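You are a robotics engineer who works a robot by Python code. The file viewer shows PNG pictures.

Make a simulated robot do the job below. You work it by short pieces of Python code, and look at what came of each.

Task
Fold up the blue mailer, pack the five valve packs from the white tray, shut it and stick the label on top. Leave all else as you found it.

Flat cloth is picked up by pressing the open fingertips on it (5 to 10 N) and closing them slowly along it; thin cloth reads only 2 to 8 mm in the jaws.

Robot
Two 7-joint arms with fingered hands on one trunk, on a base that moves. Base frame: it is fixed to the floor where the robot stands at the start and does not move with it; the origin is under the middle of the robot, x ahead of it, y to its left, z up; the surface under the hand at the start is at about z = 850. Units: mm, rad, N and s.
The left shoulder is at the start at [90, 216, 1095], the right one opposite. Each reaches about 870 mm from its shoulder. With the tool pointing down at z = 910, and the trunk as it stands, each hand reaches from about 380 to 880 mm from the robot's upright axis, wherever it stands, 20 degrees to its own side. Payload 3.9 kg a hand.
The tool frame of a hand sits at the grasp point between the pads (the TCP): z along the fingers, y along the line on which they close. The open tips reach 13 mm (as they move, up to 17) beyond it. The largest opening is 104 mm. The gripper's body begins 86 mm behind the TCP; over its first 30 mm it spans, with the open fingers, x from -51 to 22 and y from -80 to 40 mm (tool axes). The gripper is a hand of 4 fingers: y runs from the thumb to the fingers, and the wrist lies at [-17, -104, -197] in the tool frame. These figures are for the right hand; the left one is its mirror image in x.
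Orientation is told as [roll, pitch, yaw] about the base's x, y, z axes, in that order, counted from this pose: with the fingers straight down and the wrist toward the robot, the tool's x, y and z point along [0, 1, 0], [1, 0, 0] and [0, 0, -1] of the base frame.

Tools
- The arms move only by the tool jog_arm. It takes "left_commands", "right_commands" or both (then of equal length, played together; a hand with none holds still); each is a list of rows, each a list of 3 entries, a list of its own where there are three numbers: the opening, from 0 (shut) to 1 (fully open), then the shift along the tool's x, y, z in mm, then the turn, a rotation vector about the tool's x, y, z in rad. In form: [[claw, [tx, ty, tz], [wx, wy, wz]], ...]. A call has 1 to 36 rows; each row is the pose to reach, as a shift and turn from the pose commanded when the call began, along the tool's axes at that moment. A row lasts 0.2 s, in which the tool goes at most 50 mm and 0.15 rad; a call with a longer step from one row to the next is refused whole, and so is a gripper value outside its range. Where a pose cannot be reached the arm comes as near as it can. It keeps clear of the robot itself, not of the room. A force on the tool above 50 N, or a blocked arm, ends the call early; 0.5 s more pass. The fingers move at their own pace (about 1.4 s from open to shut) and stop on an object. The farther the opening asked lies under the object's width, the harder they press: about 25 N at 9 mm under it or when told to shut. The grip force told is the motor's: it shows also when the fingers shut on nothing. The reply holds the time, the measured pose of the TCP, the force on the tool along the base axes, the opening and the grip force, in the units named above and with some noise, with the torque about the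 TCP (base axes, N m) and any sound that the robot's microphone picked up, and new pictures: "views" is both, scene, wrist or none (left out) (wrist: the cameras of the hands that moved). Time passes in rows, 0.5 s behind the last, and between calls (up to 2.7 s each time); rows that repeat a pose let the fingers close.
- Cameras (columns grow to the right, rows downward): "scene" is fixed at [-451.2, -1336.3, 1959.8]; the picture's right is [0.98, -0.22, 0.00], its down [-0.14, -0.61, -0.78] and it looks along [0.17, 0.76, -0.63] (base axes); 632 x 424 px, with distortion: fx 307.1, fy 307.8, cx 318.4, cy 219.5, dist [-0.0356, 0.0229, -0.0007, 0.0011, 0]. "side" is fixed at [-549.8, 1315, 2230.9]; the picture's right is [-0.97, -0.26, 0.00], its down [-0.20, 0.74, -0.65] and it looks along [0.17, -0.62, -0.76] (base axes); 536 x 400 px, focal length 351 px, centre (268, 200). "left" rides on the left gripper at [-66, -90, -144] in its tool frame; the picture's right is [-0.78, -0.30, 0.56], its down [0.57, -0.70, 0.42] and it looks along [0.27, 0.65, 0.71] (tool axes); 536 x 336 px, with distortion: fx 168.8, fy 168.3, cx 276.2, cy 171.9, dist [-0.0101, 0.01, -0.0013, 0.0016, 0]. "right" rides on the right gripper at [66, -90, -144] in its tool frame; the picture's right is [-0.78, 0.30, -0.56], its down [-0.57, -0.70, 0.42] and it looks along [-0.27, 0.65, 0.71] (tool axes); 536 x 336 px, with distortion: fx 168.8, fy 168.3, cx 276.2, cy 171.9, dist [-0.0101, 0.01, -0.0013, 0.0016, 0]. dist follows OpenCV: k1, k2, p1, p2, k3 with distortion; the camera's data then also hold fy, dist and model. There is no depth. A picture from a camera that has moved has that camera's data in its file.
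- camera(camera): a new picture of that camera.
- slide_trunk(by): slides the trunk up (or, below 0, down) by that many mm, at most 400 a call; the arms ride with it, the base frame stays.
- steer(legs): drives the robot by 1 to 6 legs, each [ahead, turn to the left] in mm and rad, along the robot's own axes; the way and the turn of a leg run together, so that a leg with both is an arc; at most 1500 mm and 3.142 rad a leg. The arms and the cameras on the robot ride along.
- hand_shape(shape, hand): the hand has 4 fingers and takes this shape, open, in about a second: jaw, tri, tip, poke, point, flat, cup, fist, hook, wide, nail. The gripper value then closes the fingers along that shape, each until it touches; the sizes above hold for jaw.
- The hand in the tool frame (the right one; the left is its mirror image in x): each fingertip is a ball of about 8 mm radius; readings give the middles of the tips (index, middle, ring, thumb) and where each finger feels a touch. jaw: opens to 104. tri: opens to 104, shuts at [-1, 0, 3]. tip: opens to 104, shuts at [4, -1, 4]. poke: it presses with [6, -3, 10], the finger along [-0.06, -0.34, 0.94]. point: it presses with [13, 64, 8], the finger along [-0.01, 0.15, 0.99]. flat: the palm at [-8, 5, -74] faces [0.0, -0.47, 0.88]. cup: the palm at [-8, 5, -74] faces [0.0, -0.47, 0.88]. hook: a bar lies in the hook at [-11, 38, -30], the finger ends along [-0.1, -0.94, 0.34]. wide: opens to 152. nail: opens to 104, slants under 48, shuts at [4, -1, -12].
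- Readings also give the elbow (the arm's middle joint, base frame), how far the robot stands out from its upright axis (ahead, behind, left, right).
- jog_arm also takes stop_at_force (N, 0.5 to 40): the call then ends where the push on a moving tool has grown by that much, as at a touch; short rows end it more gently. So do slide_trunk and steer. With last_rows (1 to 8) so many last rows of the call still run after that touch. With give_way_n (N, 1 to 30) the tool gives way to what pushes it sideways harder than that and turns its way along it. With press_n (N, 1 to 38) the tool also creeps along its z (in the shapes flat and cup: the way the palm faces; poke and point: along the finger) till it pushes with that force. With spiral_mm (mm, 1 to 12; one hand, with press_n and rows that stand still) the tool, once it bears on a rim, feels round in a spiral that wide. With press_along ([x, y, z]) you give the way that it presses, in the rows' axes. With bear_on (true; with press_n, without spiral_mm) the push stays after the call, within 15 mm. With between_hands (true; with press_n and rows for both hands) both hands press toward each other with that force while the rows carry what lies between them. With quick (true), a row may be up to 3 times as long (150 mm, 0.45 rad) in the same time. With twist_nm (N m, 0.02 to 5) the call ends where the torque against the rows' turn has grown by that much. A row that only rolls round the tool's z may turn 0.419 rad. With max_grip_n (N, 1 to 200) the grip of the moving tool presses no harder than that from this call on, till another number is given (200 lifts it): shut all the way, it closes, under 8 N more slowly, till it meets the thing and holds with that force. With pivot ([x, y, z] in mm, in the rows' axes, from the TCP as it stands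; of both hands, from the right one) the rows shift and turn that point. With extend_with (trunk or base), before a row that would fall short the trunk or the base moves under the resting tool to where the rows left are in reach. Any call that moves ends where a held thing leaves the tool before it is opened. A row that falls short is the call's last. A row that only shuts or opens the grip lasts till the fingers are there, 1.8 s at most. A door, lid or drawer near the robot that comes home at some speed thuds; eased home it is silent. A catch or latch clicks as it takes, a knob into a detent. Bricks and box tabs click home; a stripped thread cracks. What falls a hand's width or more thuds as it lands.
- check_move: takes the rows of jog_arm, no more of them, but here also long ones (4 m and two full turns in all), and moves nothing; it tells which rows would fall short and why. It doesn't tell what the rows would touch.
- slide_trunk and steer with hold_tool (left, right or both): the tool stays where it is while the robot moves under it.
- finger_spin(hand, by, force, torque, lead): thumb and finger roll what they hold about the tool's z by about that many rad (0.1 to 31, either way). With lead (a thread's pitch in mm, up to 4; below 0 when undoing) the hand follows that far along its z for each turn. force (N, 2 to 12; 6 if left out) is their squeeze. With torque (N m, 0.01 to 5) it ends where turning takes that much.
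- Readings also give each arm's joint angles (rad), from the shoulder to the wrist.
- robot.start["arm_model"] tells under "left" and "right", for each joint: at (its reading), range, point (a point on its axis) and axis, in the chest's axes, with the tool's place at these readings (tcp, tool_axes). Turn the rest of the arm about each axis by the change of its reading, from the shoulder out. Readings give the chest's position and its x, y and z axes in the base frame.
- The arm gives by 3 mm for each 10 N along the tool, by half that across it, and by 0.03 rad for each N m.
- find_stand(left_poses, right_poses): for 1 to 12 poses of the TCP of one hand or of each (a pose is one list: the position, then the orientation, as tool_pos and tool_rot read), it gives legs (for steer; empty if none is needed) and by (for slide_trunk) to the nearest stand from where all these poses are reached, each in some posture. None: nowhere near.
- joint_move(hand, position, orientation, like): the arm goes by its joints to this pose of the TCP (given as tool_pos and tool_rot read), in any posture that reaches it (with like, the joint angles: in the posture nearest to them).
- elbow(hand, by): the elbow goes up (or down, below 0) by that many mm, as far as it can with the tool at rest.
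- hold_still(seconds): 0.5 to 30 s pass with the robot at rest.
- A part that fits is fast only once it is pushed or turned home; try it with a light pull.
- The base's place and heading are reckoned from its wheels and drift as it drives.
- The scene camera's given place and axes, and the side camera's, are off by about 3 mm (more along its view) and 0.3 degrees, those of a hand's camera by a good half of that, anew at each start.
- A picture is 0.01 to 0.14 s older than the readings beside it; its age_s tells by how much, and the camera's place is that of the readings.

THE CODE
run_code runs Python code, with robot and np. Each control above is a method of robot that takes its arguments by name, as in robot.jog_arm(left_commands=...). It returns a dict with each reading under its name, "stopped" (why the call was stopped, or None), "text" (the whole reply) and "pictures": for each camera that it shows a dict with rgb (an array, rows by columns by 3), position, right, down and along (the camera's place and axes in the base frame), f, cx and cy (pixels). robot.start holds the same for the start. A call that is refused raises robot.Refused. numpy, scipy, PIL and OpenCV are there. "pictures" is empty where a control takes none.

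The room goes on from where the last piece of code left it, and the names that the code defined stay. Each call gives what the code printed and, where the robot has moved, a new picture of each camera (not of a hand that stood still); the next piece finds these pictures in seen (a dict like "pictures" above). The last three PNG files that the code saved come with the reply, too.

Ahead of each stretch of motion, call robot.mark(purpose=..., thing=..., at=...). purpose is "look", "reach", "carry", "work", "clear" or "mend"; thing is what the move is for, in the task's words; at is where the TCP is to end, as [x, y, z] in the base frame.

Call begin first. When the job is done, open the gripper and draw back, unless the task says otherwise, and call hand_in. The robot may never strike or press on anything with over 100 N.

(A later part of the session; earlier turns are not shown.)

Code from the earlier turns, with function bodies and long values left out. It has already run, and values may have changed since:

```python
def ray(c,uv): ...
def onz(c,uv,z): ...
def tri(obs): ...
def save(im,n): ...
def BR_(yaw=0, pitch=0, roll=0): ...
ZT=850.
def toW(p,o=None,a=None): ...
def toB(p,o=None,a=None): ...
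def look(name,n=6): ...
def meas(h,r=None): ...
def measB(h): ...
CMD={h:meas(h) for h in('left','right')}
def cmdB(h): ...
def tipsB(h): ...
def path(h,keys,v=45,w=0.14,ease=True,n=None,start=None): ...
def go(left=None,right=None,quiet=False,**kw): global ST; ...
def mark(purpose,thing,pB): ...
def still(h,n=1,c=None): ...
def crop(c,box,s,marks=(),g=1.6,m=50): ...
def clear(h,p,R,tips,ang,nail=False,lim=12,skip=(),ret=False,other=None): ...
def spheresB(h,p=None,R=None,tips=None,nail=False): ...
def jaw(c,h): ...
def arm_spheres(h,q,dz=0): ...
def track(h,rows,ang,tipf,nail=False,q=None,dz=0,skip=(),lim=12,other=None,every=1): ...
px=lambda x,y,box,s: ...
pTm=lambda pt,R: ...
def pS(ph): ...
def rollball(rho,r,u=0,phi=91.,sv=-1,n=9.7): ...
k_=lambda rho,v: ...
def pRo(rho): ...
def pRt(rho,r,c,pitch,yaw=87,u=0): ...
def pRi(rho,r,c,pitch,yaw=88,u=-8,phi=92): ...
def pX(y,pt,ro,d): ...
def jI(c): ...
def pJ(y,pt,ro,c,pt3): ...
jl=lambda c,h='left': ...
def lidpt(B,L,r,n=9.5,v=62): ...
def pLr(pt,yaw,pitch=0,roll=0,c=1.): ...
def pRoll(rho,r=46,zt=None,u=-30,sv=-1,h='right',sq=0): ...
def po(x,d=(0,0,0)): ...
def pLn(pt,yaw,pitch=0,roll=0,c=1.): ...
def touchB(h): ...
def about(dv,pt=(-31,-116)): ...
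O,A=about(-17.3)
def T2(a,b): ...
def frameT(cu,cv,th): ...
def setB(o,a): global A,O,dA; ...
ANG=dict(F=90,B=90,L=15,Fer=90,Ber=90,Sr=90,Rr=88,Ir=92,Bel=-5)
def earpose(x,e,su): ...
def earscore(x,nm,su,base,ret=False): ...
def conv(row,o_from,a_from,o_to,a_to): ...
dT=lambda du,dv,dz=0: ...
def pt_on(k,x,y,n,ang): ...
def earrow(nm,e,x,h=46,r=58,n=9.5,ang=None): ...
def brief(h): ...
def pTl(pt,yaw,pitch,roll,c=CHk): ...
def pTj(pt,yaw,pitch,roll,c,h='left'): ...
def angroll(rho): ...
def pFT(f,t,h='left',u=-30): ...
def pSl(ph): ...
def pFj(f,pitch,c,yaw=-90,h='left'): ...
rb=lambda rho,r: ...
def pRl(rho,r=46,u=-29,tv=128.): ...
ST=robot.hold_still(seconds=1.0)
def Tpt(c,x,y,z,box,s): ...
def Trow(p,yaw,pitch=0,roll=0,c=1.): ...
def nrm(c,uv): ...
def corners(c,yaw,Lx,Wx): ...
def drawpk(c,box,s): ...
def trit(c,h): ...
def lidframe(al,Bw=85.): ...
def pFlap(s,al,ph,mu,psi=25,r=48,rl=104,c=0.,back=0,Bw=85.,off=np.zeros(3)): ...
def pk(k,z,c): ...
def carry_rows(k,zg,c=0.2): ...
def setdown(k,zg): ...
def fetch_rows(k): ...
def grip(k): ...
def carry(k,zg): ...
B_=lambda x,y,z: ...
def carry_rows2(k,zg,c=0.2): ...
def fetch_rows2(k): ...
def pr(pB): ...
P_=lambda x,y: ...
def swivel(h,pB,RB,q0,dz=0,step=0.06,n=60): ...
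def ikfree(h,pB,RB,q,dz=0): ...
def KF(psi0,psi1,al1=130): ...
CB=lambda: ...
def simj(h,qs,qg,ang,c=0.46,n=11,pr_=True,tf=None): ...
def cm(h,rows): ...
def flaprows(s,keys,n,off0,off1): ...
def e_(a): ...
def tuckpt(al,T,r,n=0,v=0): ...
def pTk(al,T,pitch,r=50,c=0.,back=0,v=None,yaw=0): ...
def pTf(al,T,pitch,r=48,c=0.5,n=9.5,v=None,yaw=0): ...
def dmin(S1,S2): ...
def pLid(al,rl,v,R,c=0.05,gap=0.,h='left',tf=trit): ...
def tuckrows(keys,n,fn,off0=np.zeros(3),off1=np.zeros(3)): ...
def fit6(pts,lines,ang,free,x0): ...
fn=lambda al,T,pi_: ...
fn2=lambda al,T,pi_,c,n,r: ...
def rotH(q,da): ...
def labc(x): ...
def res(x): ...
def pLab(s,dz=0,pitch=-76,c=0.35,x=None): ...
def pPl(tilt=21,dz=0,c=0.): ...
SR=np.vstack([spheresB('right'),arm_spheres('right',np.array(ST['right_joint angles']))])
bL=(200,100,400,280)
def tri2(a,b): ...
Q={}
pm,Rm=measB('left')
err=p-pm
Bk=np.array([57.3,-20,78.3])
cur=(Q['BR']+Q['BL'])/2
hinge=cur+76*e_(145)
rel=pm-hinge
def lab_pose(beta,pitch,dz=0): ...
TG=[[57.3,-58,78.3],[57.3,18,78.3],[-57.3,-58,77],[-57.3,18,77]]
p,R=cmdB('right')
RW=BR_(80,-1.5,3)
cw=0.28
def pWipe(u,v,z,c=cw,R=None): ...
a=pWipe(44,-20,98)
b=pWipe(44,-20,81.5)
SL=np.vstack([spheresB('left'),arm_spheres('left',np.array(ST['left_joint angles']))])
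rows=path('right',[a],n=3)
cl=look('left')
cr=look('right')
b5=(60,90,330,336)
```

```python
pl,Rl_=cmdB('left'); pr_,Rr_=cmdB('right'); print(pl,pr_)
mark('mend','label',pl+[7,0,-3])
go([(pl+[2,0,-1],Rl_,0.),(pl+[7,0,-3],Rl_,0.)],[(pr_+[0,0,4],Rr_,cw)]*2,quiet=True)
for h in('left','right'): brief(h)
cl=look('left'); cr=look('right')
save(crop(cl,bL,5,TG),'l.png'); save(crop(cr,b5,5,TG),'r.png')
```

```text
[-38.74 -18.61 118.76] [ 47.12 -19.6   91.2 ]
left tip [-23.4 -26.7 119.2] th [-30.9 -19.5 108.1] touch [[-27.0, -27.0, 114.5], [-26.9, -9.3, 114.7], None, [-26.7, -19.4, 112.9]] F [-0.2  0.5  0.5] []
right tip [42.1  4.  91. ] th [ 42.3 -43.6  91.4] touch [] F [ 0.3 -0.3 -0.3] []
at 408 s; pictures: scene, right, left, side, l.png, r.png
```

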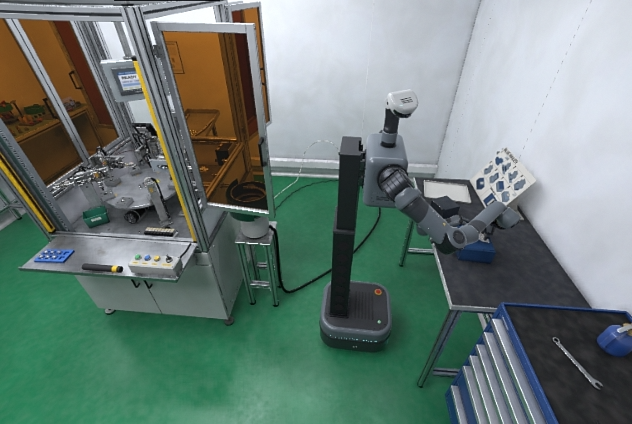

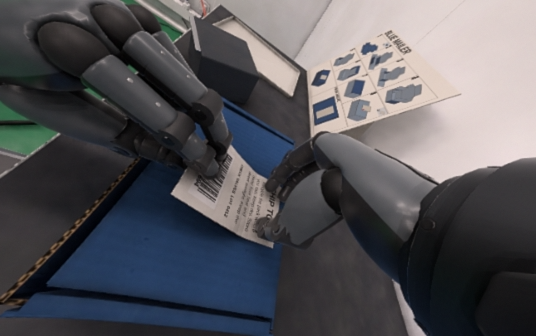

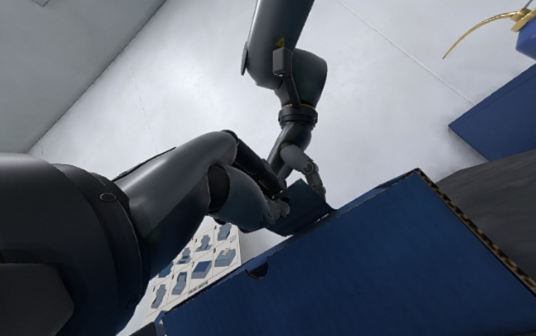

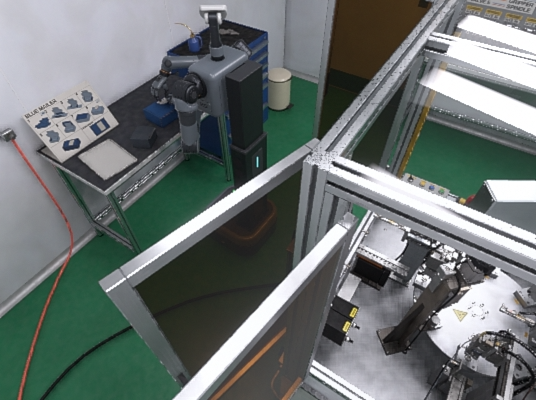

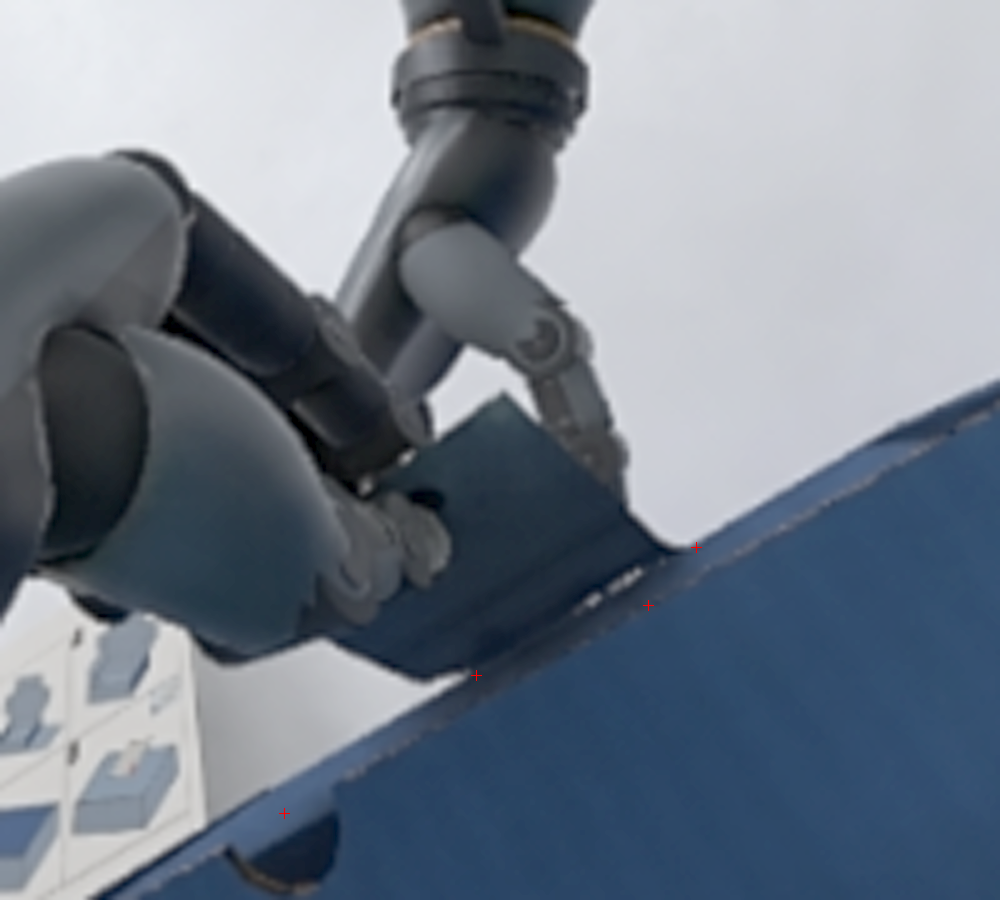

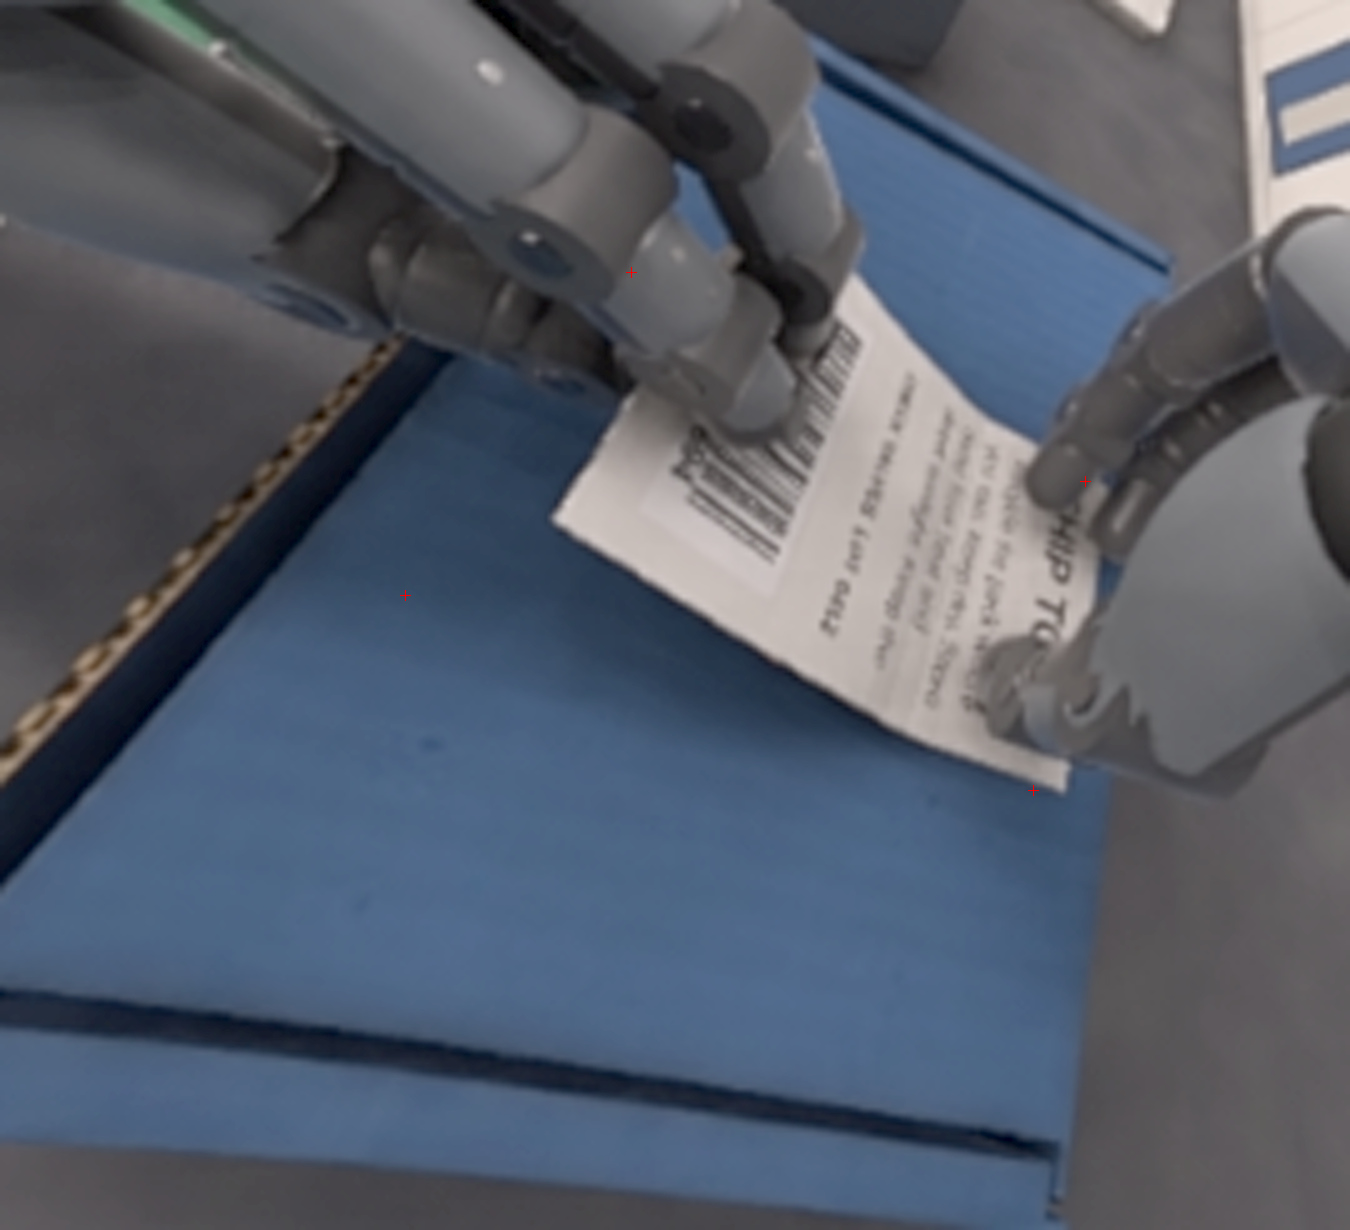

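```python
pl,Rl_=cmdB('left'); pr_,Rr_=cmdB('right')
mark('work','label',pr_+[0,0,-8])
go([(pl+[-2.5,0,0],Rl_,0.)]*2,[(pr_+[0,0,-1],Rr_,cw),(pr_+[-1,0,-5],Rr_,cw)],quiet=True)
cr=look('right'); save(crop(cr,b5,5,TG),'r0.png')
for h in('left','right'): brief(h)
```

```text
left tip [-24.9 -27.9 120. ] th [-32.3 -20.7 108.9] touch [[-28.1, -28.0, 115.3], [-28.9, -10.3, 114.1], None, [-28.7, -21.4, 115.8]] F [0.3 0.1 0.5] []
right tip [42.5  3.8 86.9] th [ 42.7 -43.8  87.3] touch [None, None, None, [40.6, -45.6, 77.7]] F [ 0.5 -0.7  1.2] []
at 409 s; pictures: scene, right, side, r0.png
```

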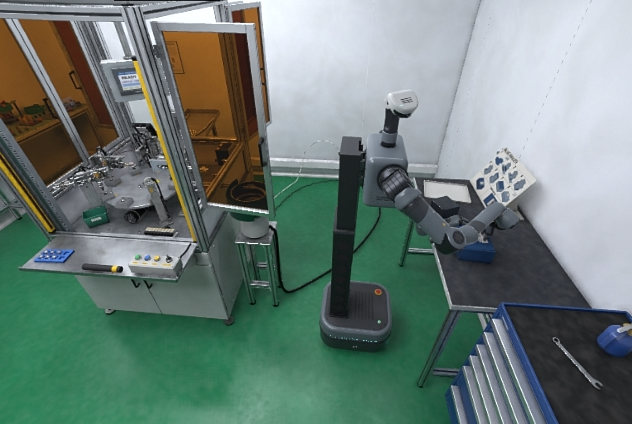

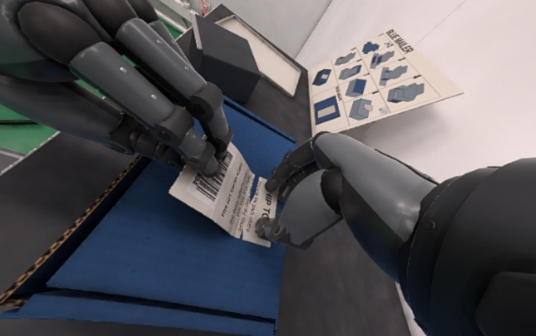

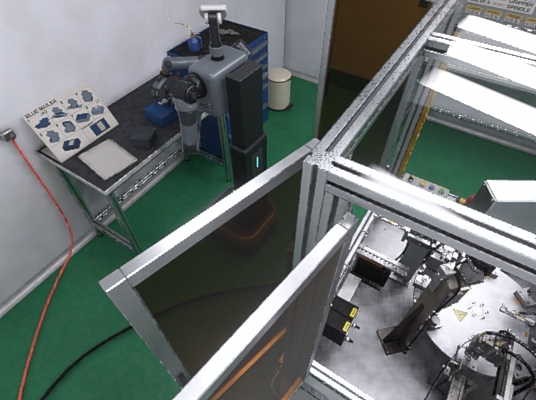

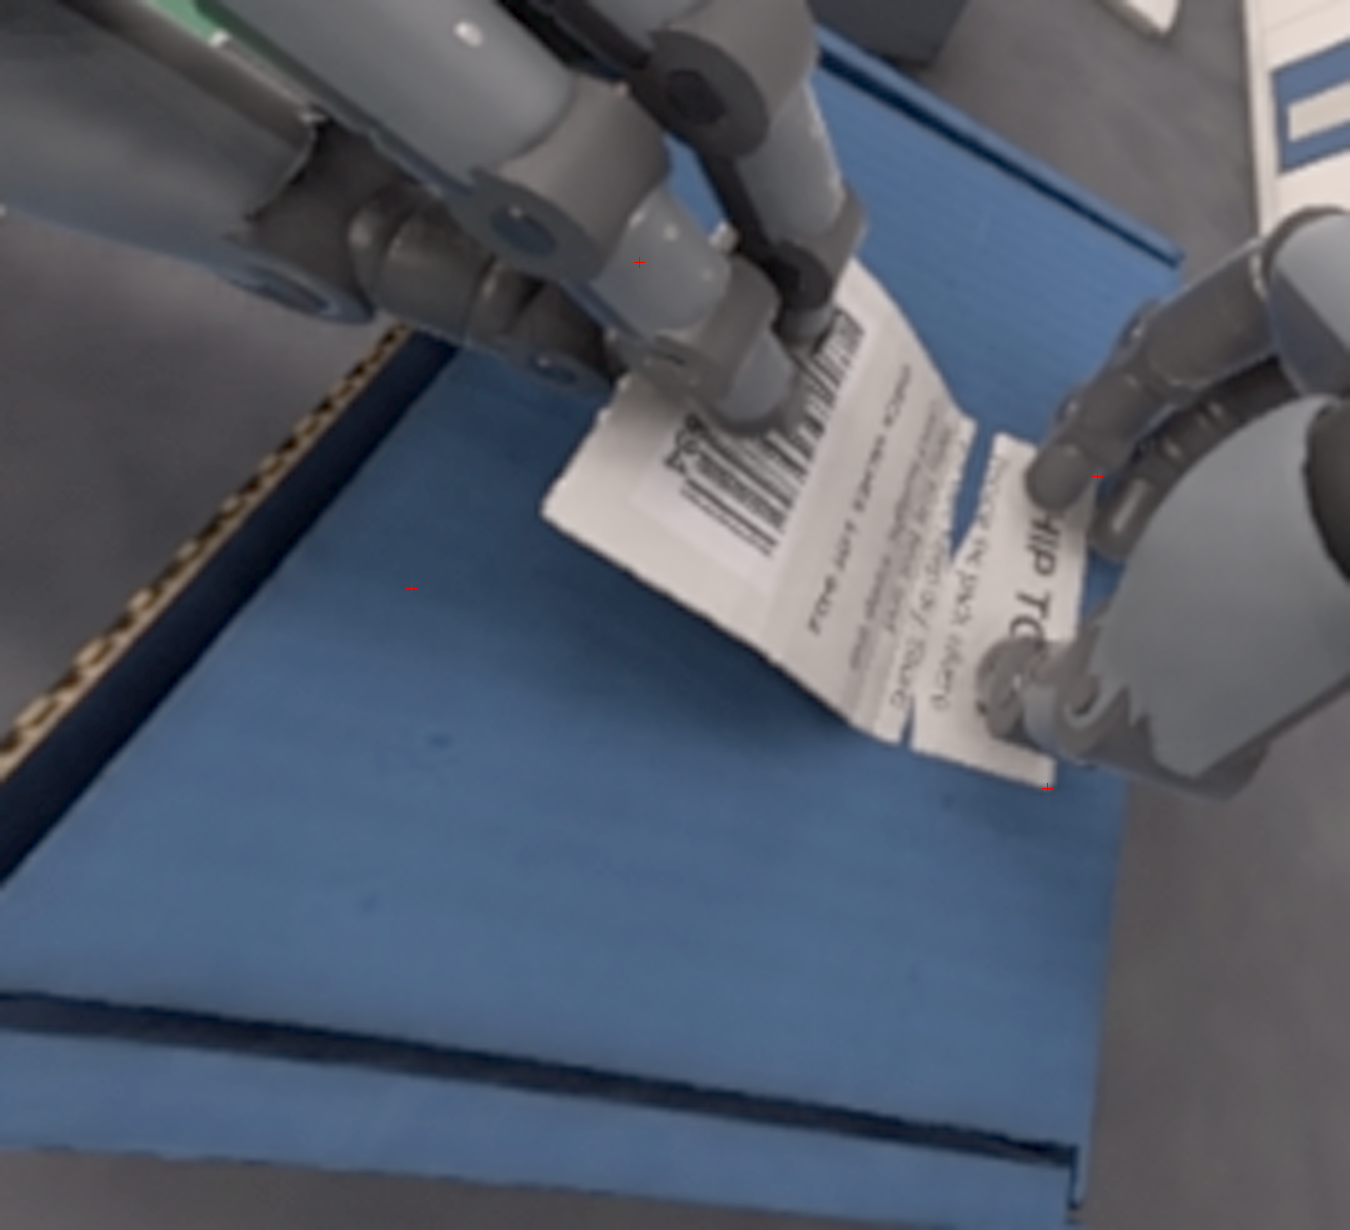

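```python
go(None,still('right',4),quiet=True,press_n=12,bear_on=True)
brief('right')
pl,Rl_=cmdB('left')
parkL=(np.array([-150,60,175.]),BR_(-10,-52,0),0.4)
rel=(pl+[-1,0,3],Rl_,0.15)
rows=[rel]+path('left',[(pl+[-34,0,14],Rl_,0.2),parkL],start=rel)
SR=np.vstack([spheresB('right'),arm_spheres('right',np.array(ST['right_joint angles']))])
track('left',rows,ANG,trit,other=SR,lim=20,every=1)
mark('clear','label',parkL[0])
go(rows,None,quiet=True)
for h in('left','right'): brief(h)
cl=look('left'); cr=look('right')
save(crop(cl,(200,100,536,336),4),'l.png'); save(crop(cr,b5,5,TG),'r.png')
```

```text
right tip [41.1  5.1 87.2] th [ 41.3 -42.5  87.4] touch [None, None, None, [39.6, -45.8, 78.0]] F [-0.6 -0.2 10.9] []
0 [-35. -19. 119.] q [-0.1  0.2 -0.9  1.8  1.3  0.9 -1.4]   | thumb/F:5 thumb/L:9 thumb/T:9 thumb_tip/L:13 thumb_tip/T:16
1 [-55. -19. 125.] q [-0.1  0.3 -0.9  1.9  1.3  0.9 -1.4]   | thumb/F:14 thumb_tip/F:16 thumb/L:19 thumb/T:19
2 [-92. -13. 140.] q [-0.3  0.3 -0.9  2.1  1.4  0.8 -1.6]   | 
3 [-121.   10.  155.] q [-0.4  0.4 -0.8  2.3  1.6  0.7 -1.7]   | 
4 [-142.   42.  168.] q [-0.8  0.2 -0.5  2.5  2.1  0.1 -2.3]   | 
5 [-150.   60.  175.] q [-0.8  0.3 -0.4  2.5  2.7  0.1 -2.7]   | 
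left tip [-131.1   48.   192.6] th [-173.8   62.6  139. ] touch [None, None, None, [-168.2, 62.2, 144.2]] F [ 0.6 -0.2  0. ] []
right tip [40.6  5.5 87.2] th [ 40.7 -42.2  87.3] touch [None, [64.4, -1.9, 79.3], None, [38.0, -45.3, 77.5]] F [-0.7  1.1 12.4] []
at 412 s; pictures: scene, left, side, l.png, r.png
```

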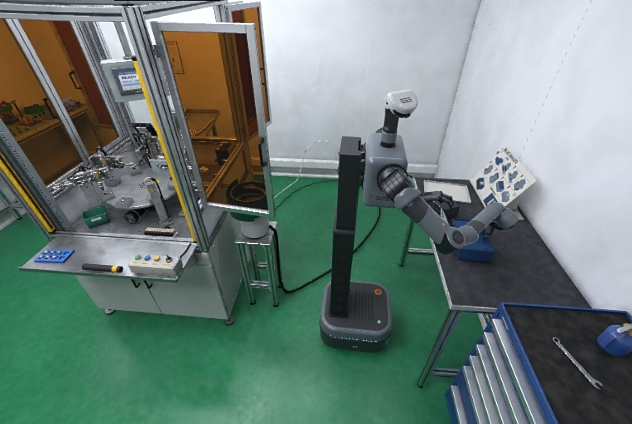

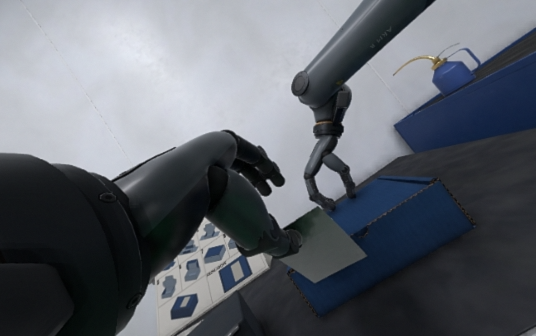

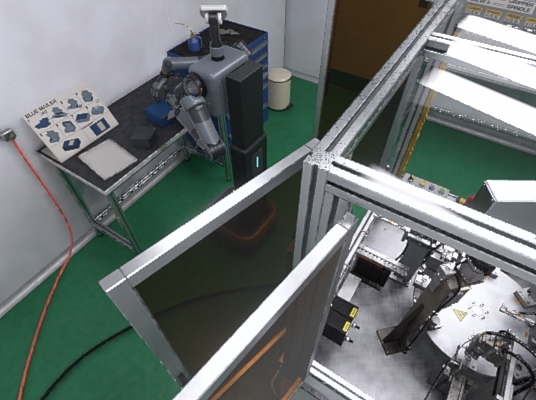

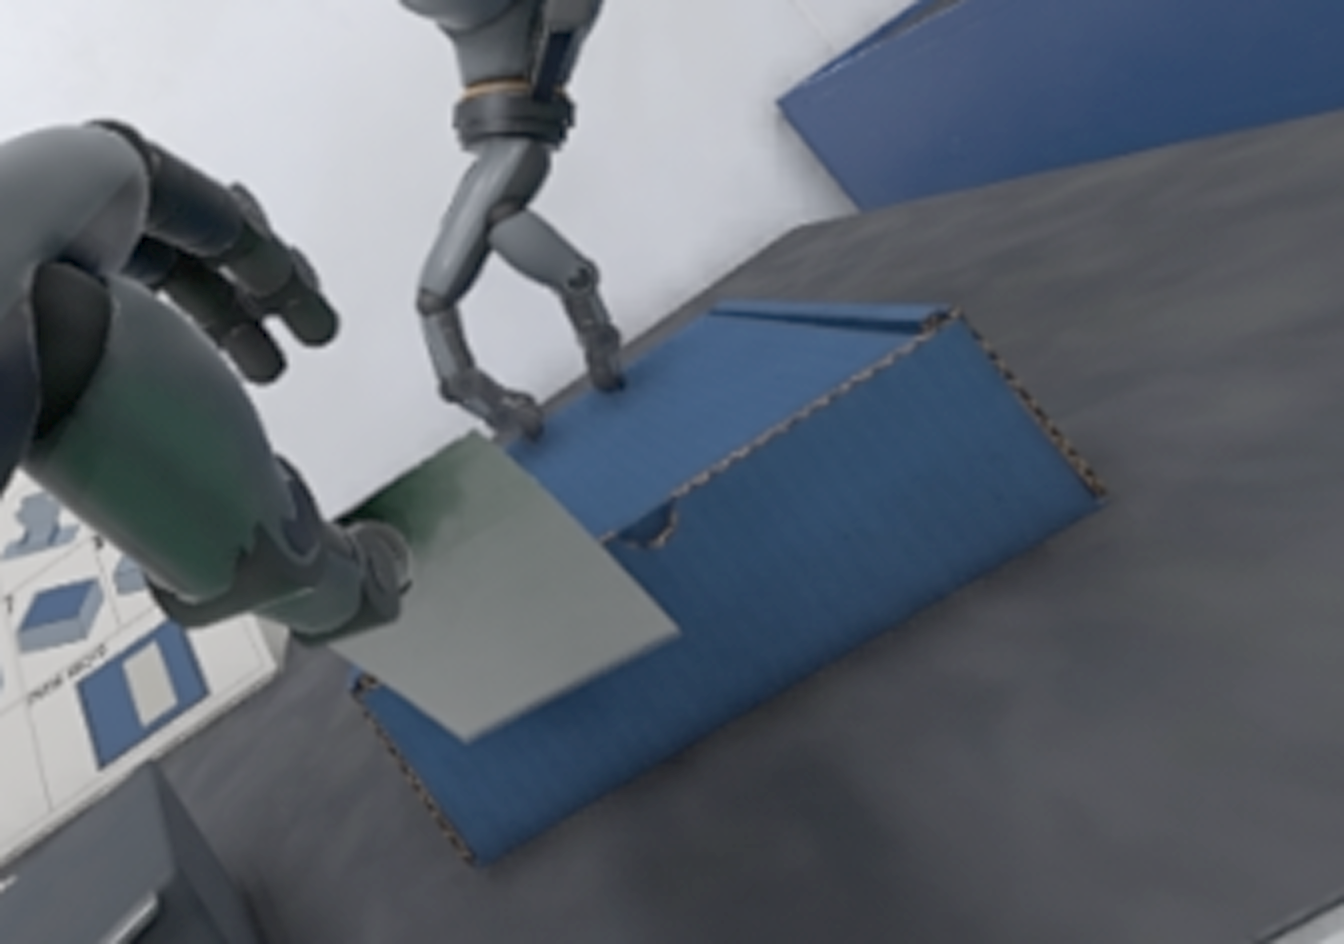

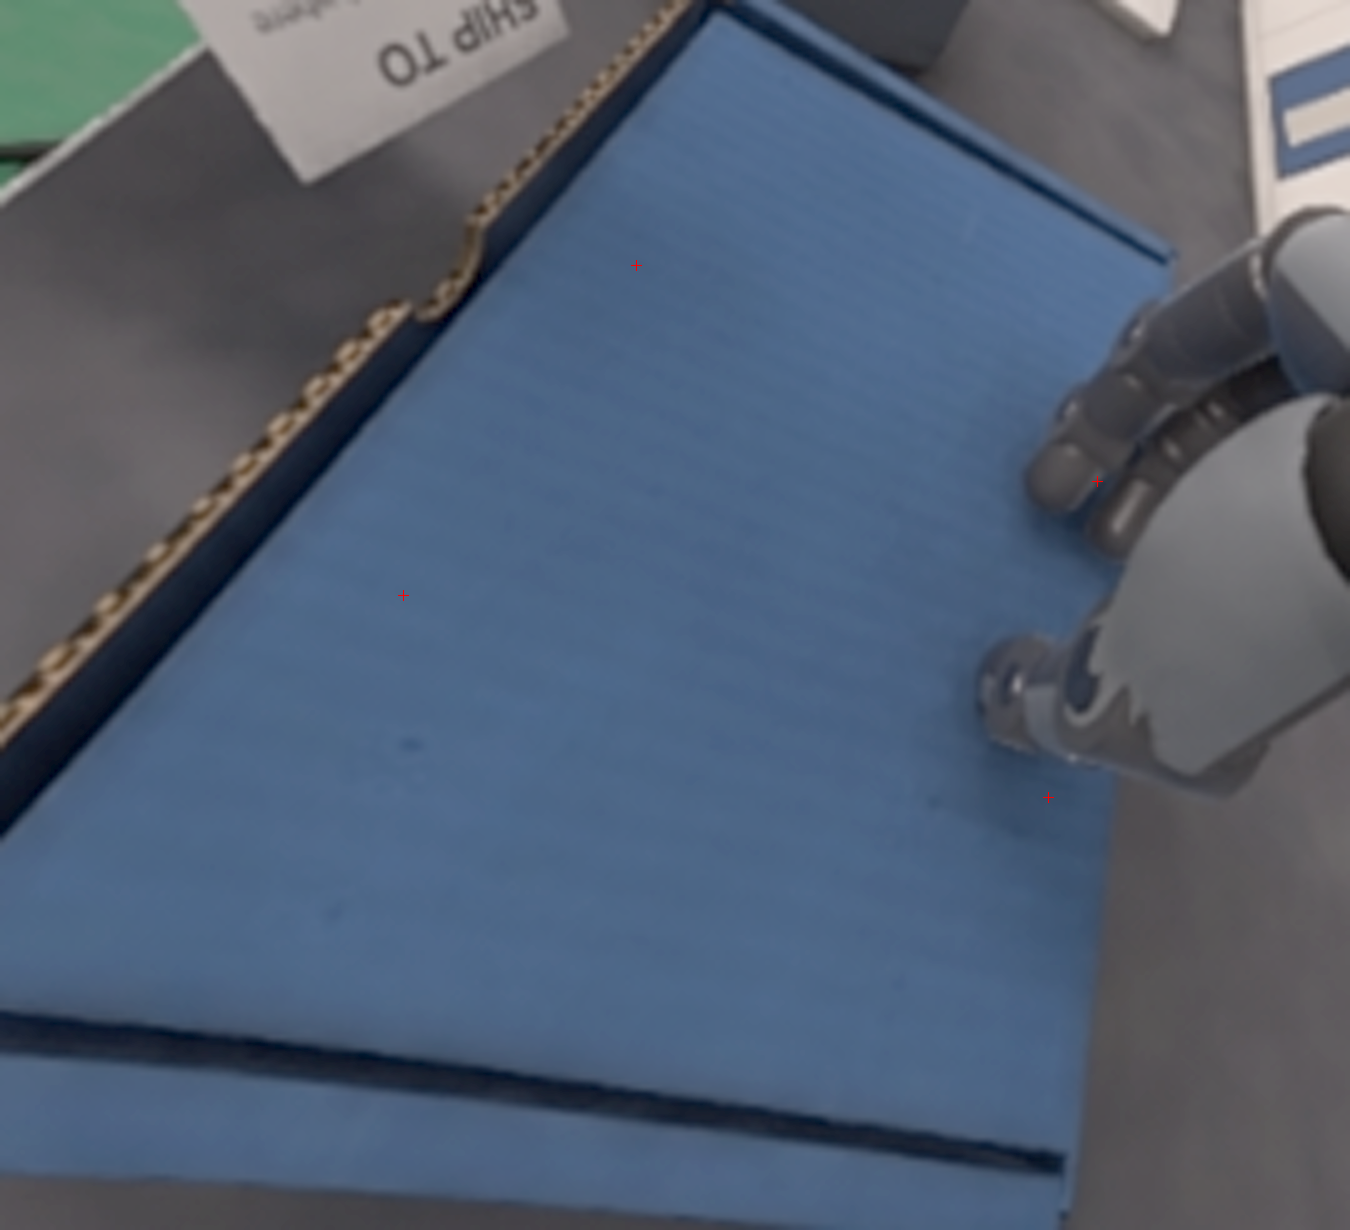

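```python
b4=(200,100,536,336)
save(crop(cr,(40,0,260,160),7),'r.png'); save(crop(cl,(240,180,400,310),9),'l.png')
cs=look('scene'); cd=look('side')
save(np.hstack([crop(cs,(425,185,510,270),10),crop(cd,(125,70,210,155),10)]),'s.png')
for k,a,b in(('BR',(680,631),(305,183)),('BL',(470,743),(568,35))):
    P_,e=tri([(cl,px(*a,b4,4)),(cr,px(*b,b5,5))]); print(k,toB(P_).round(1),e)
print(measB('left')[0],tipsB('left').round(1),ST['left_joint angles'],ST['left_touch'],ST['left_fingertips'])
```

```text
BR [-117.1   14.7   59.1] [array([0., 0.]), array([ 0., -0.])]
BL [-105.4   89.7   56.8] [array([-0.7, -0.3]), array([-0.5,  0.6])]
[-150.17   60.18  172.3 ] [[-131.1   48.   192.6]
 [-128.6   67.7  193. ]
 [-191.3   98.   199.4]
 [-173.8   62.6  139. ]] [-0.77, 0.318, -0.449, 2.506, 2.384, 0.168, -2.403] [None, None, None, [-1.1, -33.3, 2.8]] [[-8.7, 28.8, 4.1], [11.1, 28.6, 3.2], [30.3, -7.2, -53.7], [-1.7, -40.8, 1.5]]
at 413 s; pictures: r.png, l.png, s.png
```

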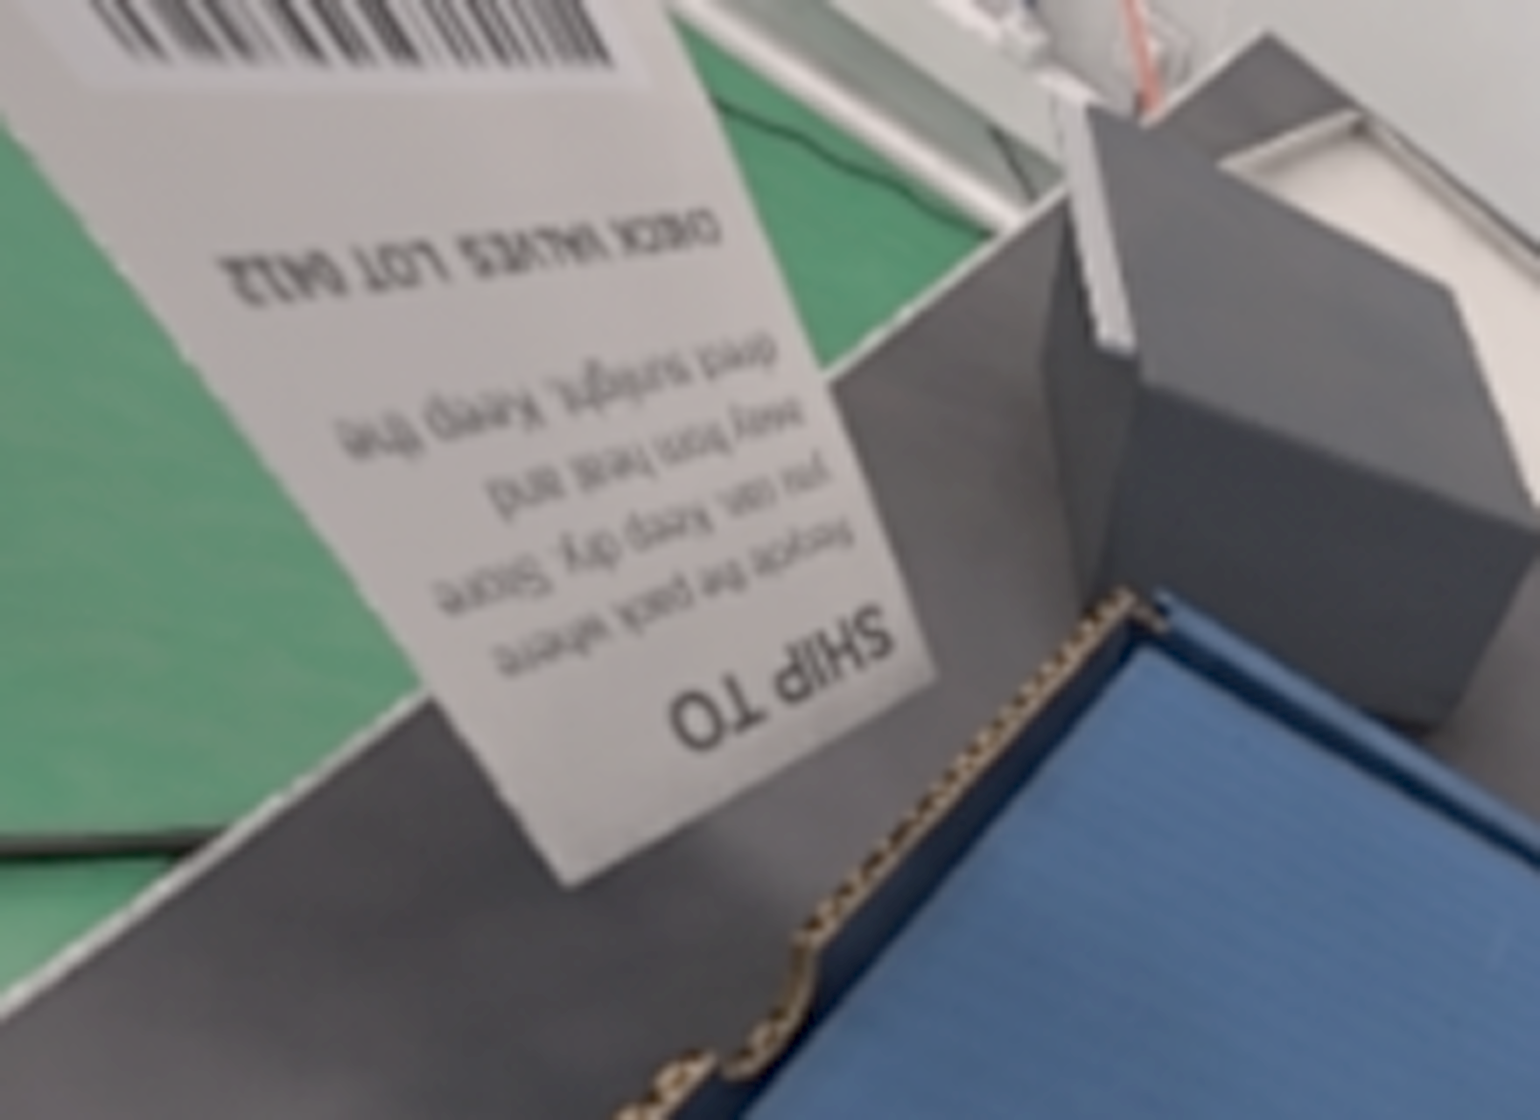

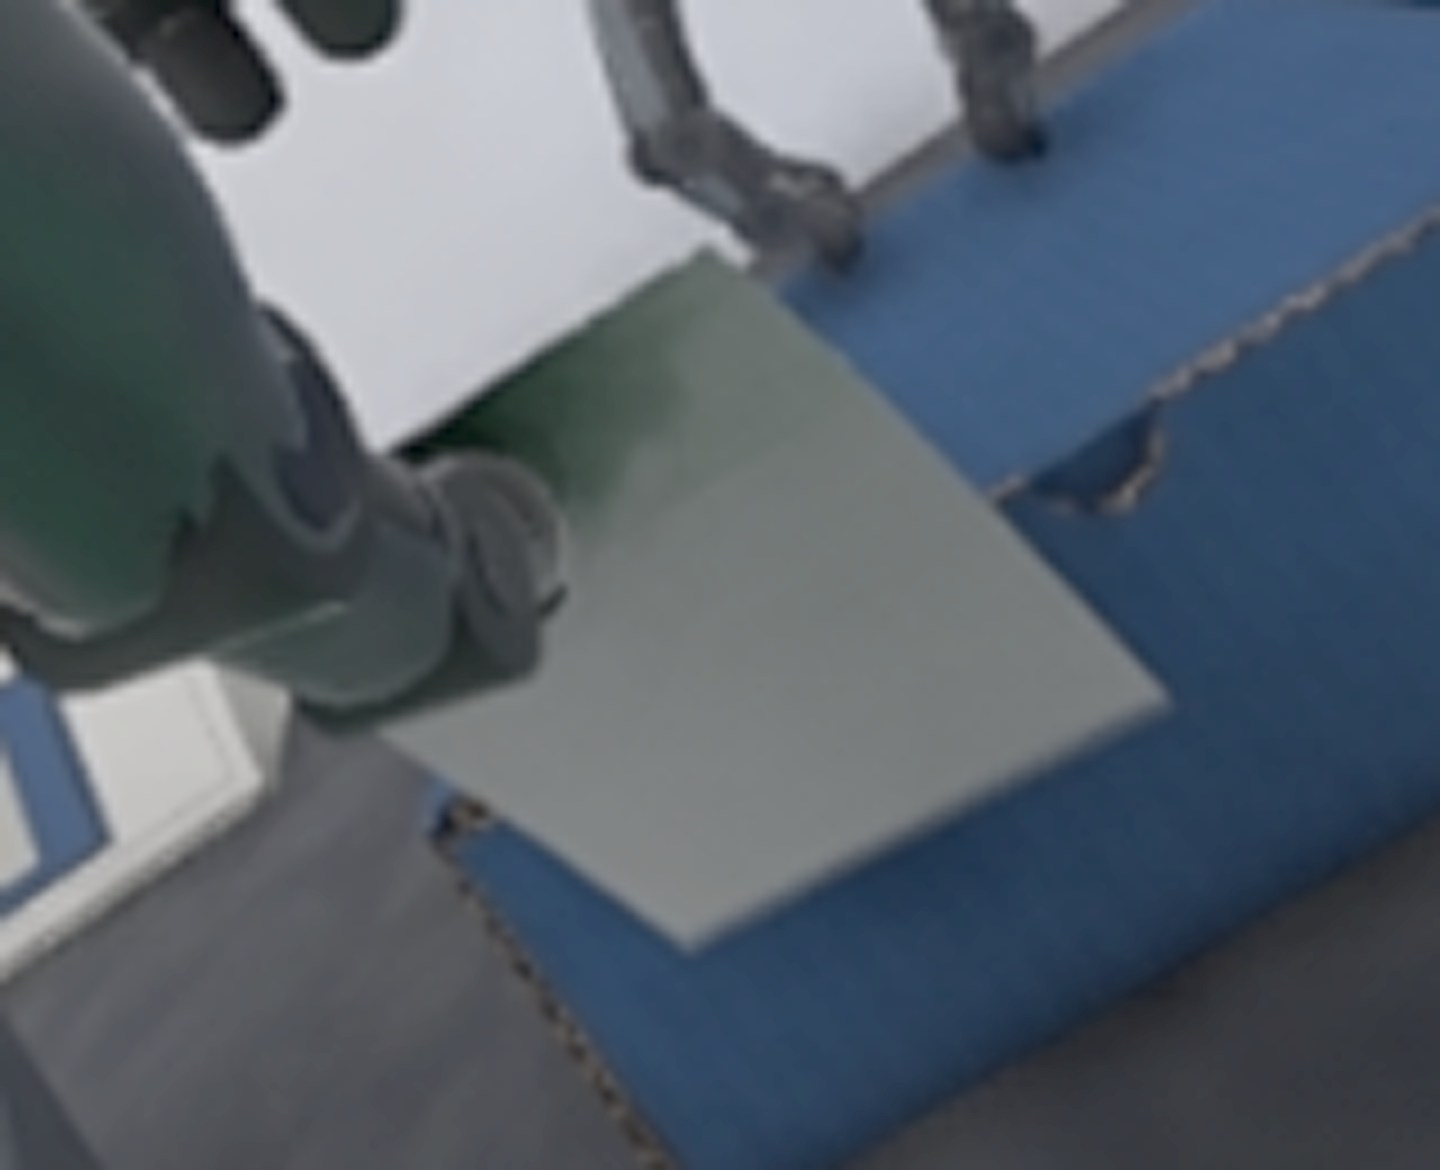

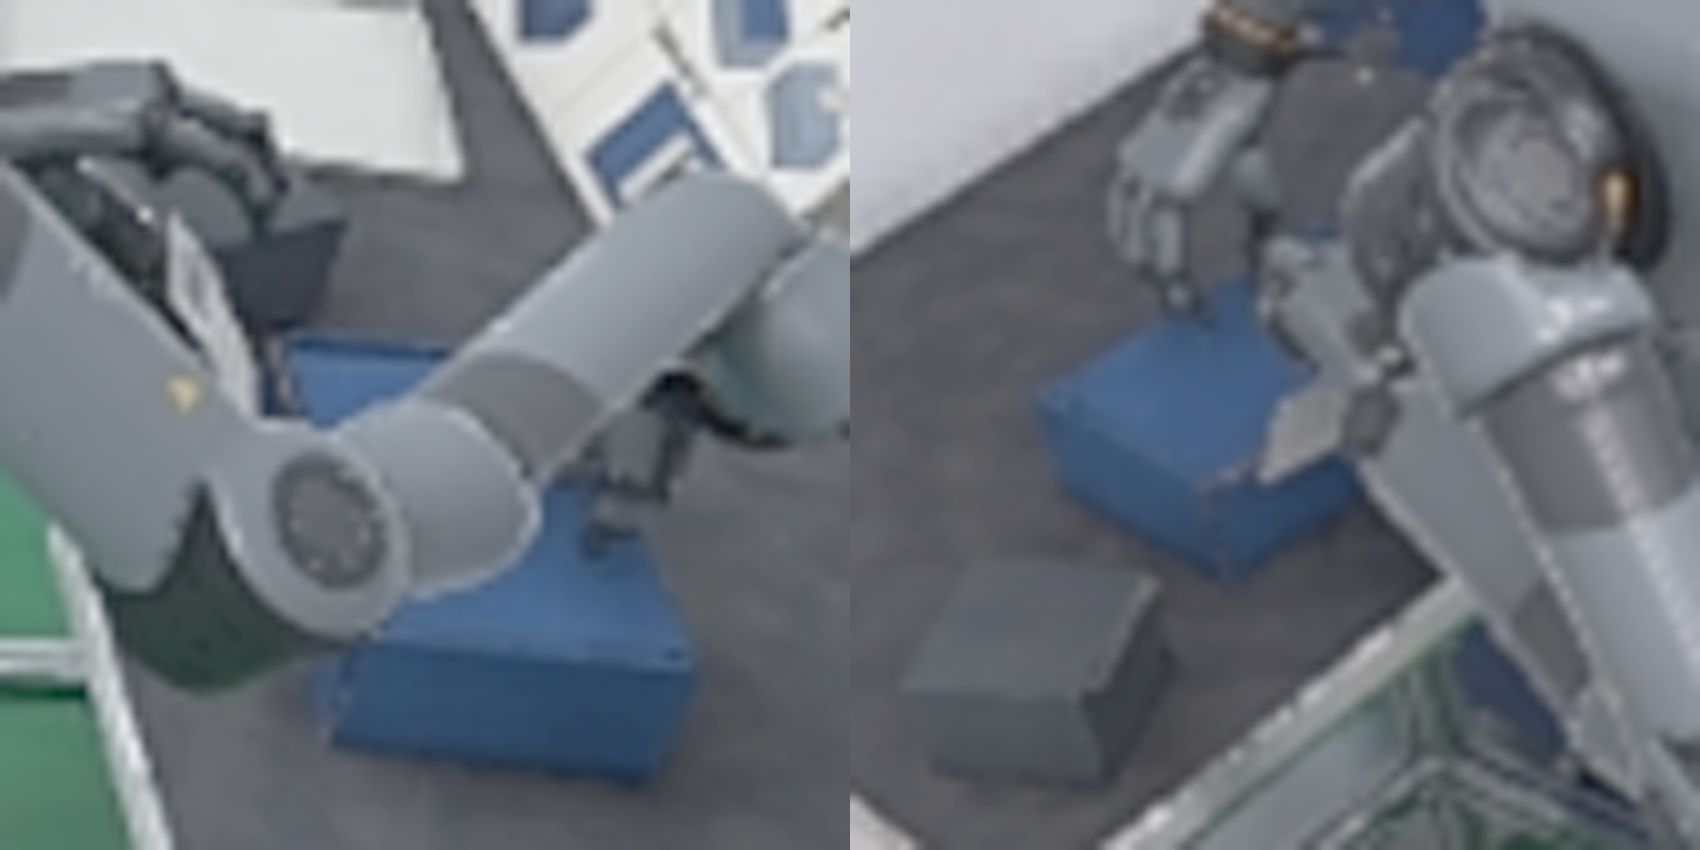

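```python
pp={}
for nm,q,z in(('BR',(1062,1160),78.3),('BL',(1168,262),78.3),('FL',(720,12),75.5),('f1',(250,578),75.5),('f2',(5,832),75.5),('r1',(5,1012),76),('l1',(850,88),76.5)):
    pp[nm]=toB(onz(cr,[px(*q,b5,5)],ZT+z))[0]; print(nm,pp[nm].round(1))
# label in the left tool frame
pm,Rm=measB('left')
Pbr,_=tri([(cl,px(680,631,b4,4)),(cr,px(305,183,b5,5))]); Pbl,_=tri([(cl,px(470,743,b4,4)),(cr,px(568,35,b5,5))])
print([ (Rm.T@(toB(q)-pm)).round(1) for q in (Pbr,Pbl)])
r_=ray(cl,[px(708,247,(240,180,400,310),9)])[0]; o_=np.array(cl['position'])
ts_=np.linspace(80,260,1000); cand=toB(o_+ts_[:,None]*r_); ct=(cand-pm)@Rm; i=np.argmin(abs(ct[:,0]+39.5)); print('FR tool',ct[i].round(1),np.linalg.norm(cand[i]-toB(Pbr)))
```

```text
BR [  70.2 -111.2   78.3]
BL [ 70.2 111.3  78.3]
FL [-76.4 107.6  75.5]
f1 [-75.1 -61.5  75.5]
f2 [-76.8 -95.1  75.5]
r1 [ -64.9 -110.4   76. ]
l1 [-39.1 106.9  76.5]
[array([-39.5, -65.1, 100.9]), array([ 36.5, -67.7, 101.5])]
FR tool [-39.5 -33.6 -19.6] 124.55287600949184
at 413 s; pictures: none, as the robot has not moved
```

```python
setB(toW(np.array([-2.6,-0.4,0]))[:2],A)
pm,Rm=measB('left'); BRt=Rm.T@(toB(Pbr)-pm); BLt=Rm.T@(toB(Pbl)-pm)
cand=toB(o_+ts_[:,None]*r_); i=np.argmin(abs(np.linalg.norm(cand-toB(Pbr),axis=1)-114)+(ts_>190)*99); FRt=Rm.T@(cand[i]-pm); print('FR',FRt.round(1),BRt.round(1),BLt.round(1))
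ct=np.array(ST['left_touch'][3]); tipsO=np.array(ST['left_fingertips'])
dl=np.degrees(np.arctan2(FRt[1]-ct[1],ct[2]-FRt[2])); print('tab below tool z',dl)
DL=11.; H2=ct+24.5*np.array([0,-np.sin(np.radians(DL)),np.cos(np.radians(DL))]); H2[0]=-1.5
print('body dir below z',np.degrees(np.arctan2(H2[1]-BRt[1],BRt[2]-H2[2])),np.linalg.norm((BRt-H2)[1:]))
Bk=np.array([57.3,-20,78.3])
def lay(beta,pitch,dz=0,du=0):
    Rr=BR_(0,pitch,0); return (Bk+76.4*e_(180-beta)-Rr@H2+[du,0,dz],Rr,0.4)
RW=BR_(75,-8,-10); cw=0.05
def pTh(u,v,z,R=None,c=None):
    R=RW if R is None else R; c=cw if c is None else c; return (np.array([u,v,z])-R@jaw(c,'right')[3],R,c)
print((pTh(4,-20,87)[0]+jaw(cw,'right')@RW.T).round(1))
wait=pTh(62,-35,135)
for nm,l,r in(('pre',lay(36,-80,22,-45),wait),('touch',lay(36,-80),wait),('mid',lay(18,-70),wait),('down',lay(0,-58),wait),('press',lay(0,-58),pTh(4,-20,87))):
    S2=spheresB('right',r[0],r[1],jaw(cw,'right')); S1=spheresB('left',l[0],l[1],tipsO)
    print(nm,l[0].round(0),'thumb',(l[0]+l[1]@tipsO[3]).round(0),'hands',round(dmin(S1,S2)),clear('left',l[0],l[1],tipsO,ANG,lim=15))
print(cm('left',[(np.array([-140,20,200.]),BR_(-5,-72,0),0.4),lay(36,-80,22,-45),lay(36,-80),lay(18,-70),lay(0,-58)]),cm('right',[wait,pTh(4,-20,87)]))
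```

```text
FR [-36.9 -27.8  -6.9] [-39.5 -65.1 100.9] [ 36.5 -67.7 101.5]
tab below tool z 29.4300861702081
body dir below z 20.119413956375325 78.85754448977924
[[  3.    3.2  87.8]
 [ 20.3  -1.8  90.9]
 [ 37.7  -7.5  98.1]
 [  4.  -20.   87. ]]
pre [-69. -18. 187.] thumb [-75. -20. 147.] hands 62 
touch [-24. -18. 165.] thumb [-30. -20. 125.] hands 35 
mid [-28. -18. 147.] thumb [-40. -20. 108.] hands 42 
down [-22. -18. 125.] thumb [-42. -20.  89.] hands 41 thumb_tip/L:4 thumb/F:9 thumb/L:10 thumb/T:11 thumb_tip/T:12
press [-22. -18. 125.] thumb [-42. -20.  89.] hands -20 thumb_tip/L:4 thumb/F:9 thumb/L:10 thumb/T:11 thumb_tip/T:12
left hand would fall short: row 1, 2, 3, 4, 5 (row 1: the arm would meet the robot's body; short by 8.0 mm and 0.052 rad; another posture of the arm reaches the last pose every row is in reach
at 413 s; pictures: scene, left, side
```

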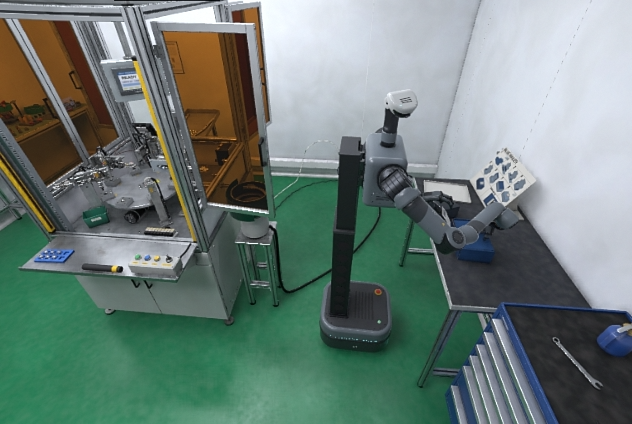

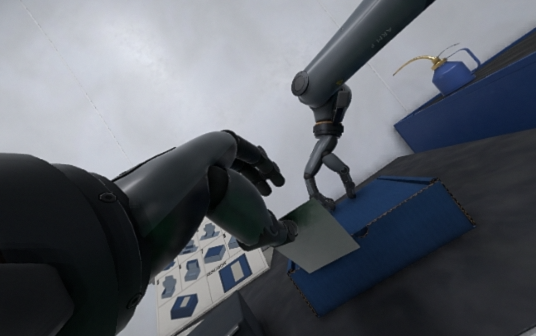

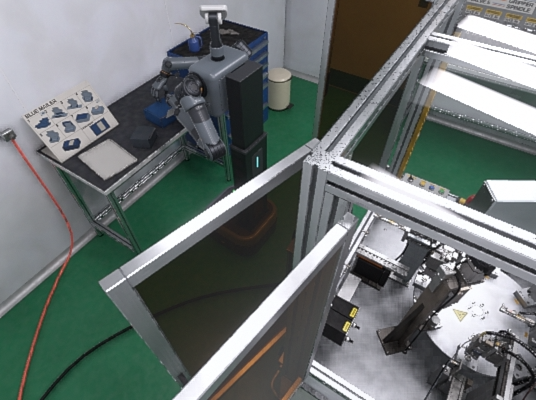

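```python
r_=robot.camera(camera='left'); print([k for k in r_ if k not in('text','pictures')][:40]); 
if 'left_fingertips' in r_: ST=r_
print(ST['left_fingertips'],ST['left_touch'],ST['left_opening'],ST['left_force'],ST['right_force'])
cl=look('left'); cr=look('right')
b9=(240,180,400,310); b7=(40,0,260,160)
save(crop(cr,b7,6),'r.png'); save(crop(cl,b9,8),'l.png')
```

```text
['stopped', 'taken']
[[-8.7, 28.8, 4.1], [11.1, 28.6, 3.2], [30.3, -7.2, -53.7], [-1.7, -40.8, 1.5]] [None, None, None, [-1.1, -33.3, 2.8]] 53.7 [0.5, -0.4, 0.0] [-0.2, 1.3, 12.4]
at 413 s; pictures: r.png, l.png
```

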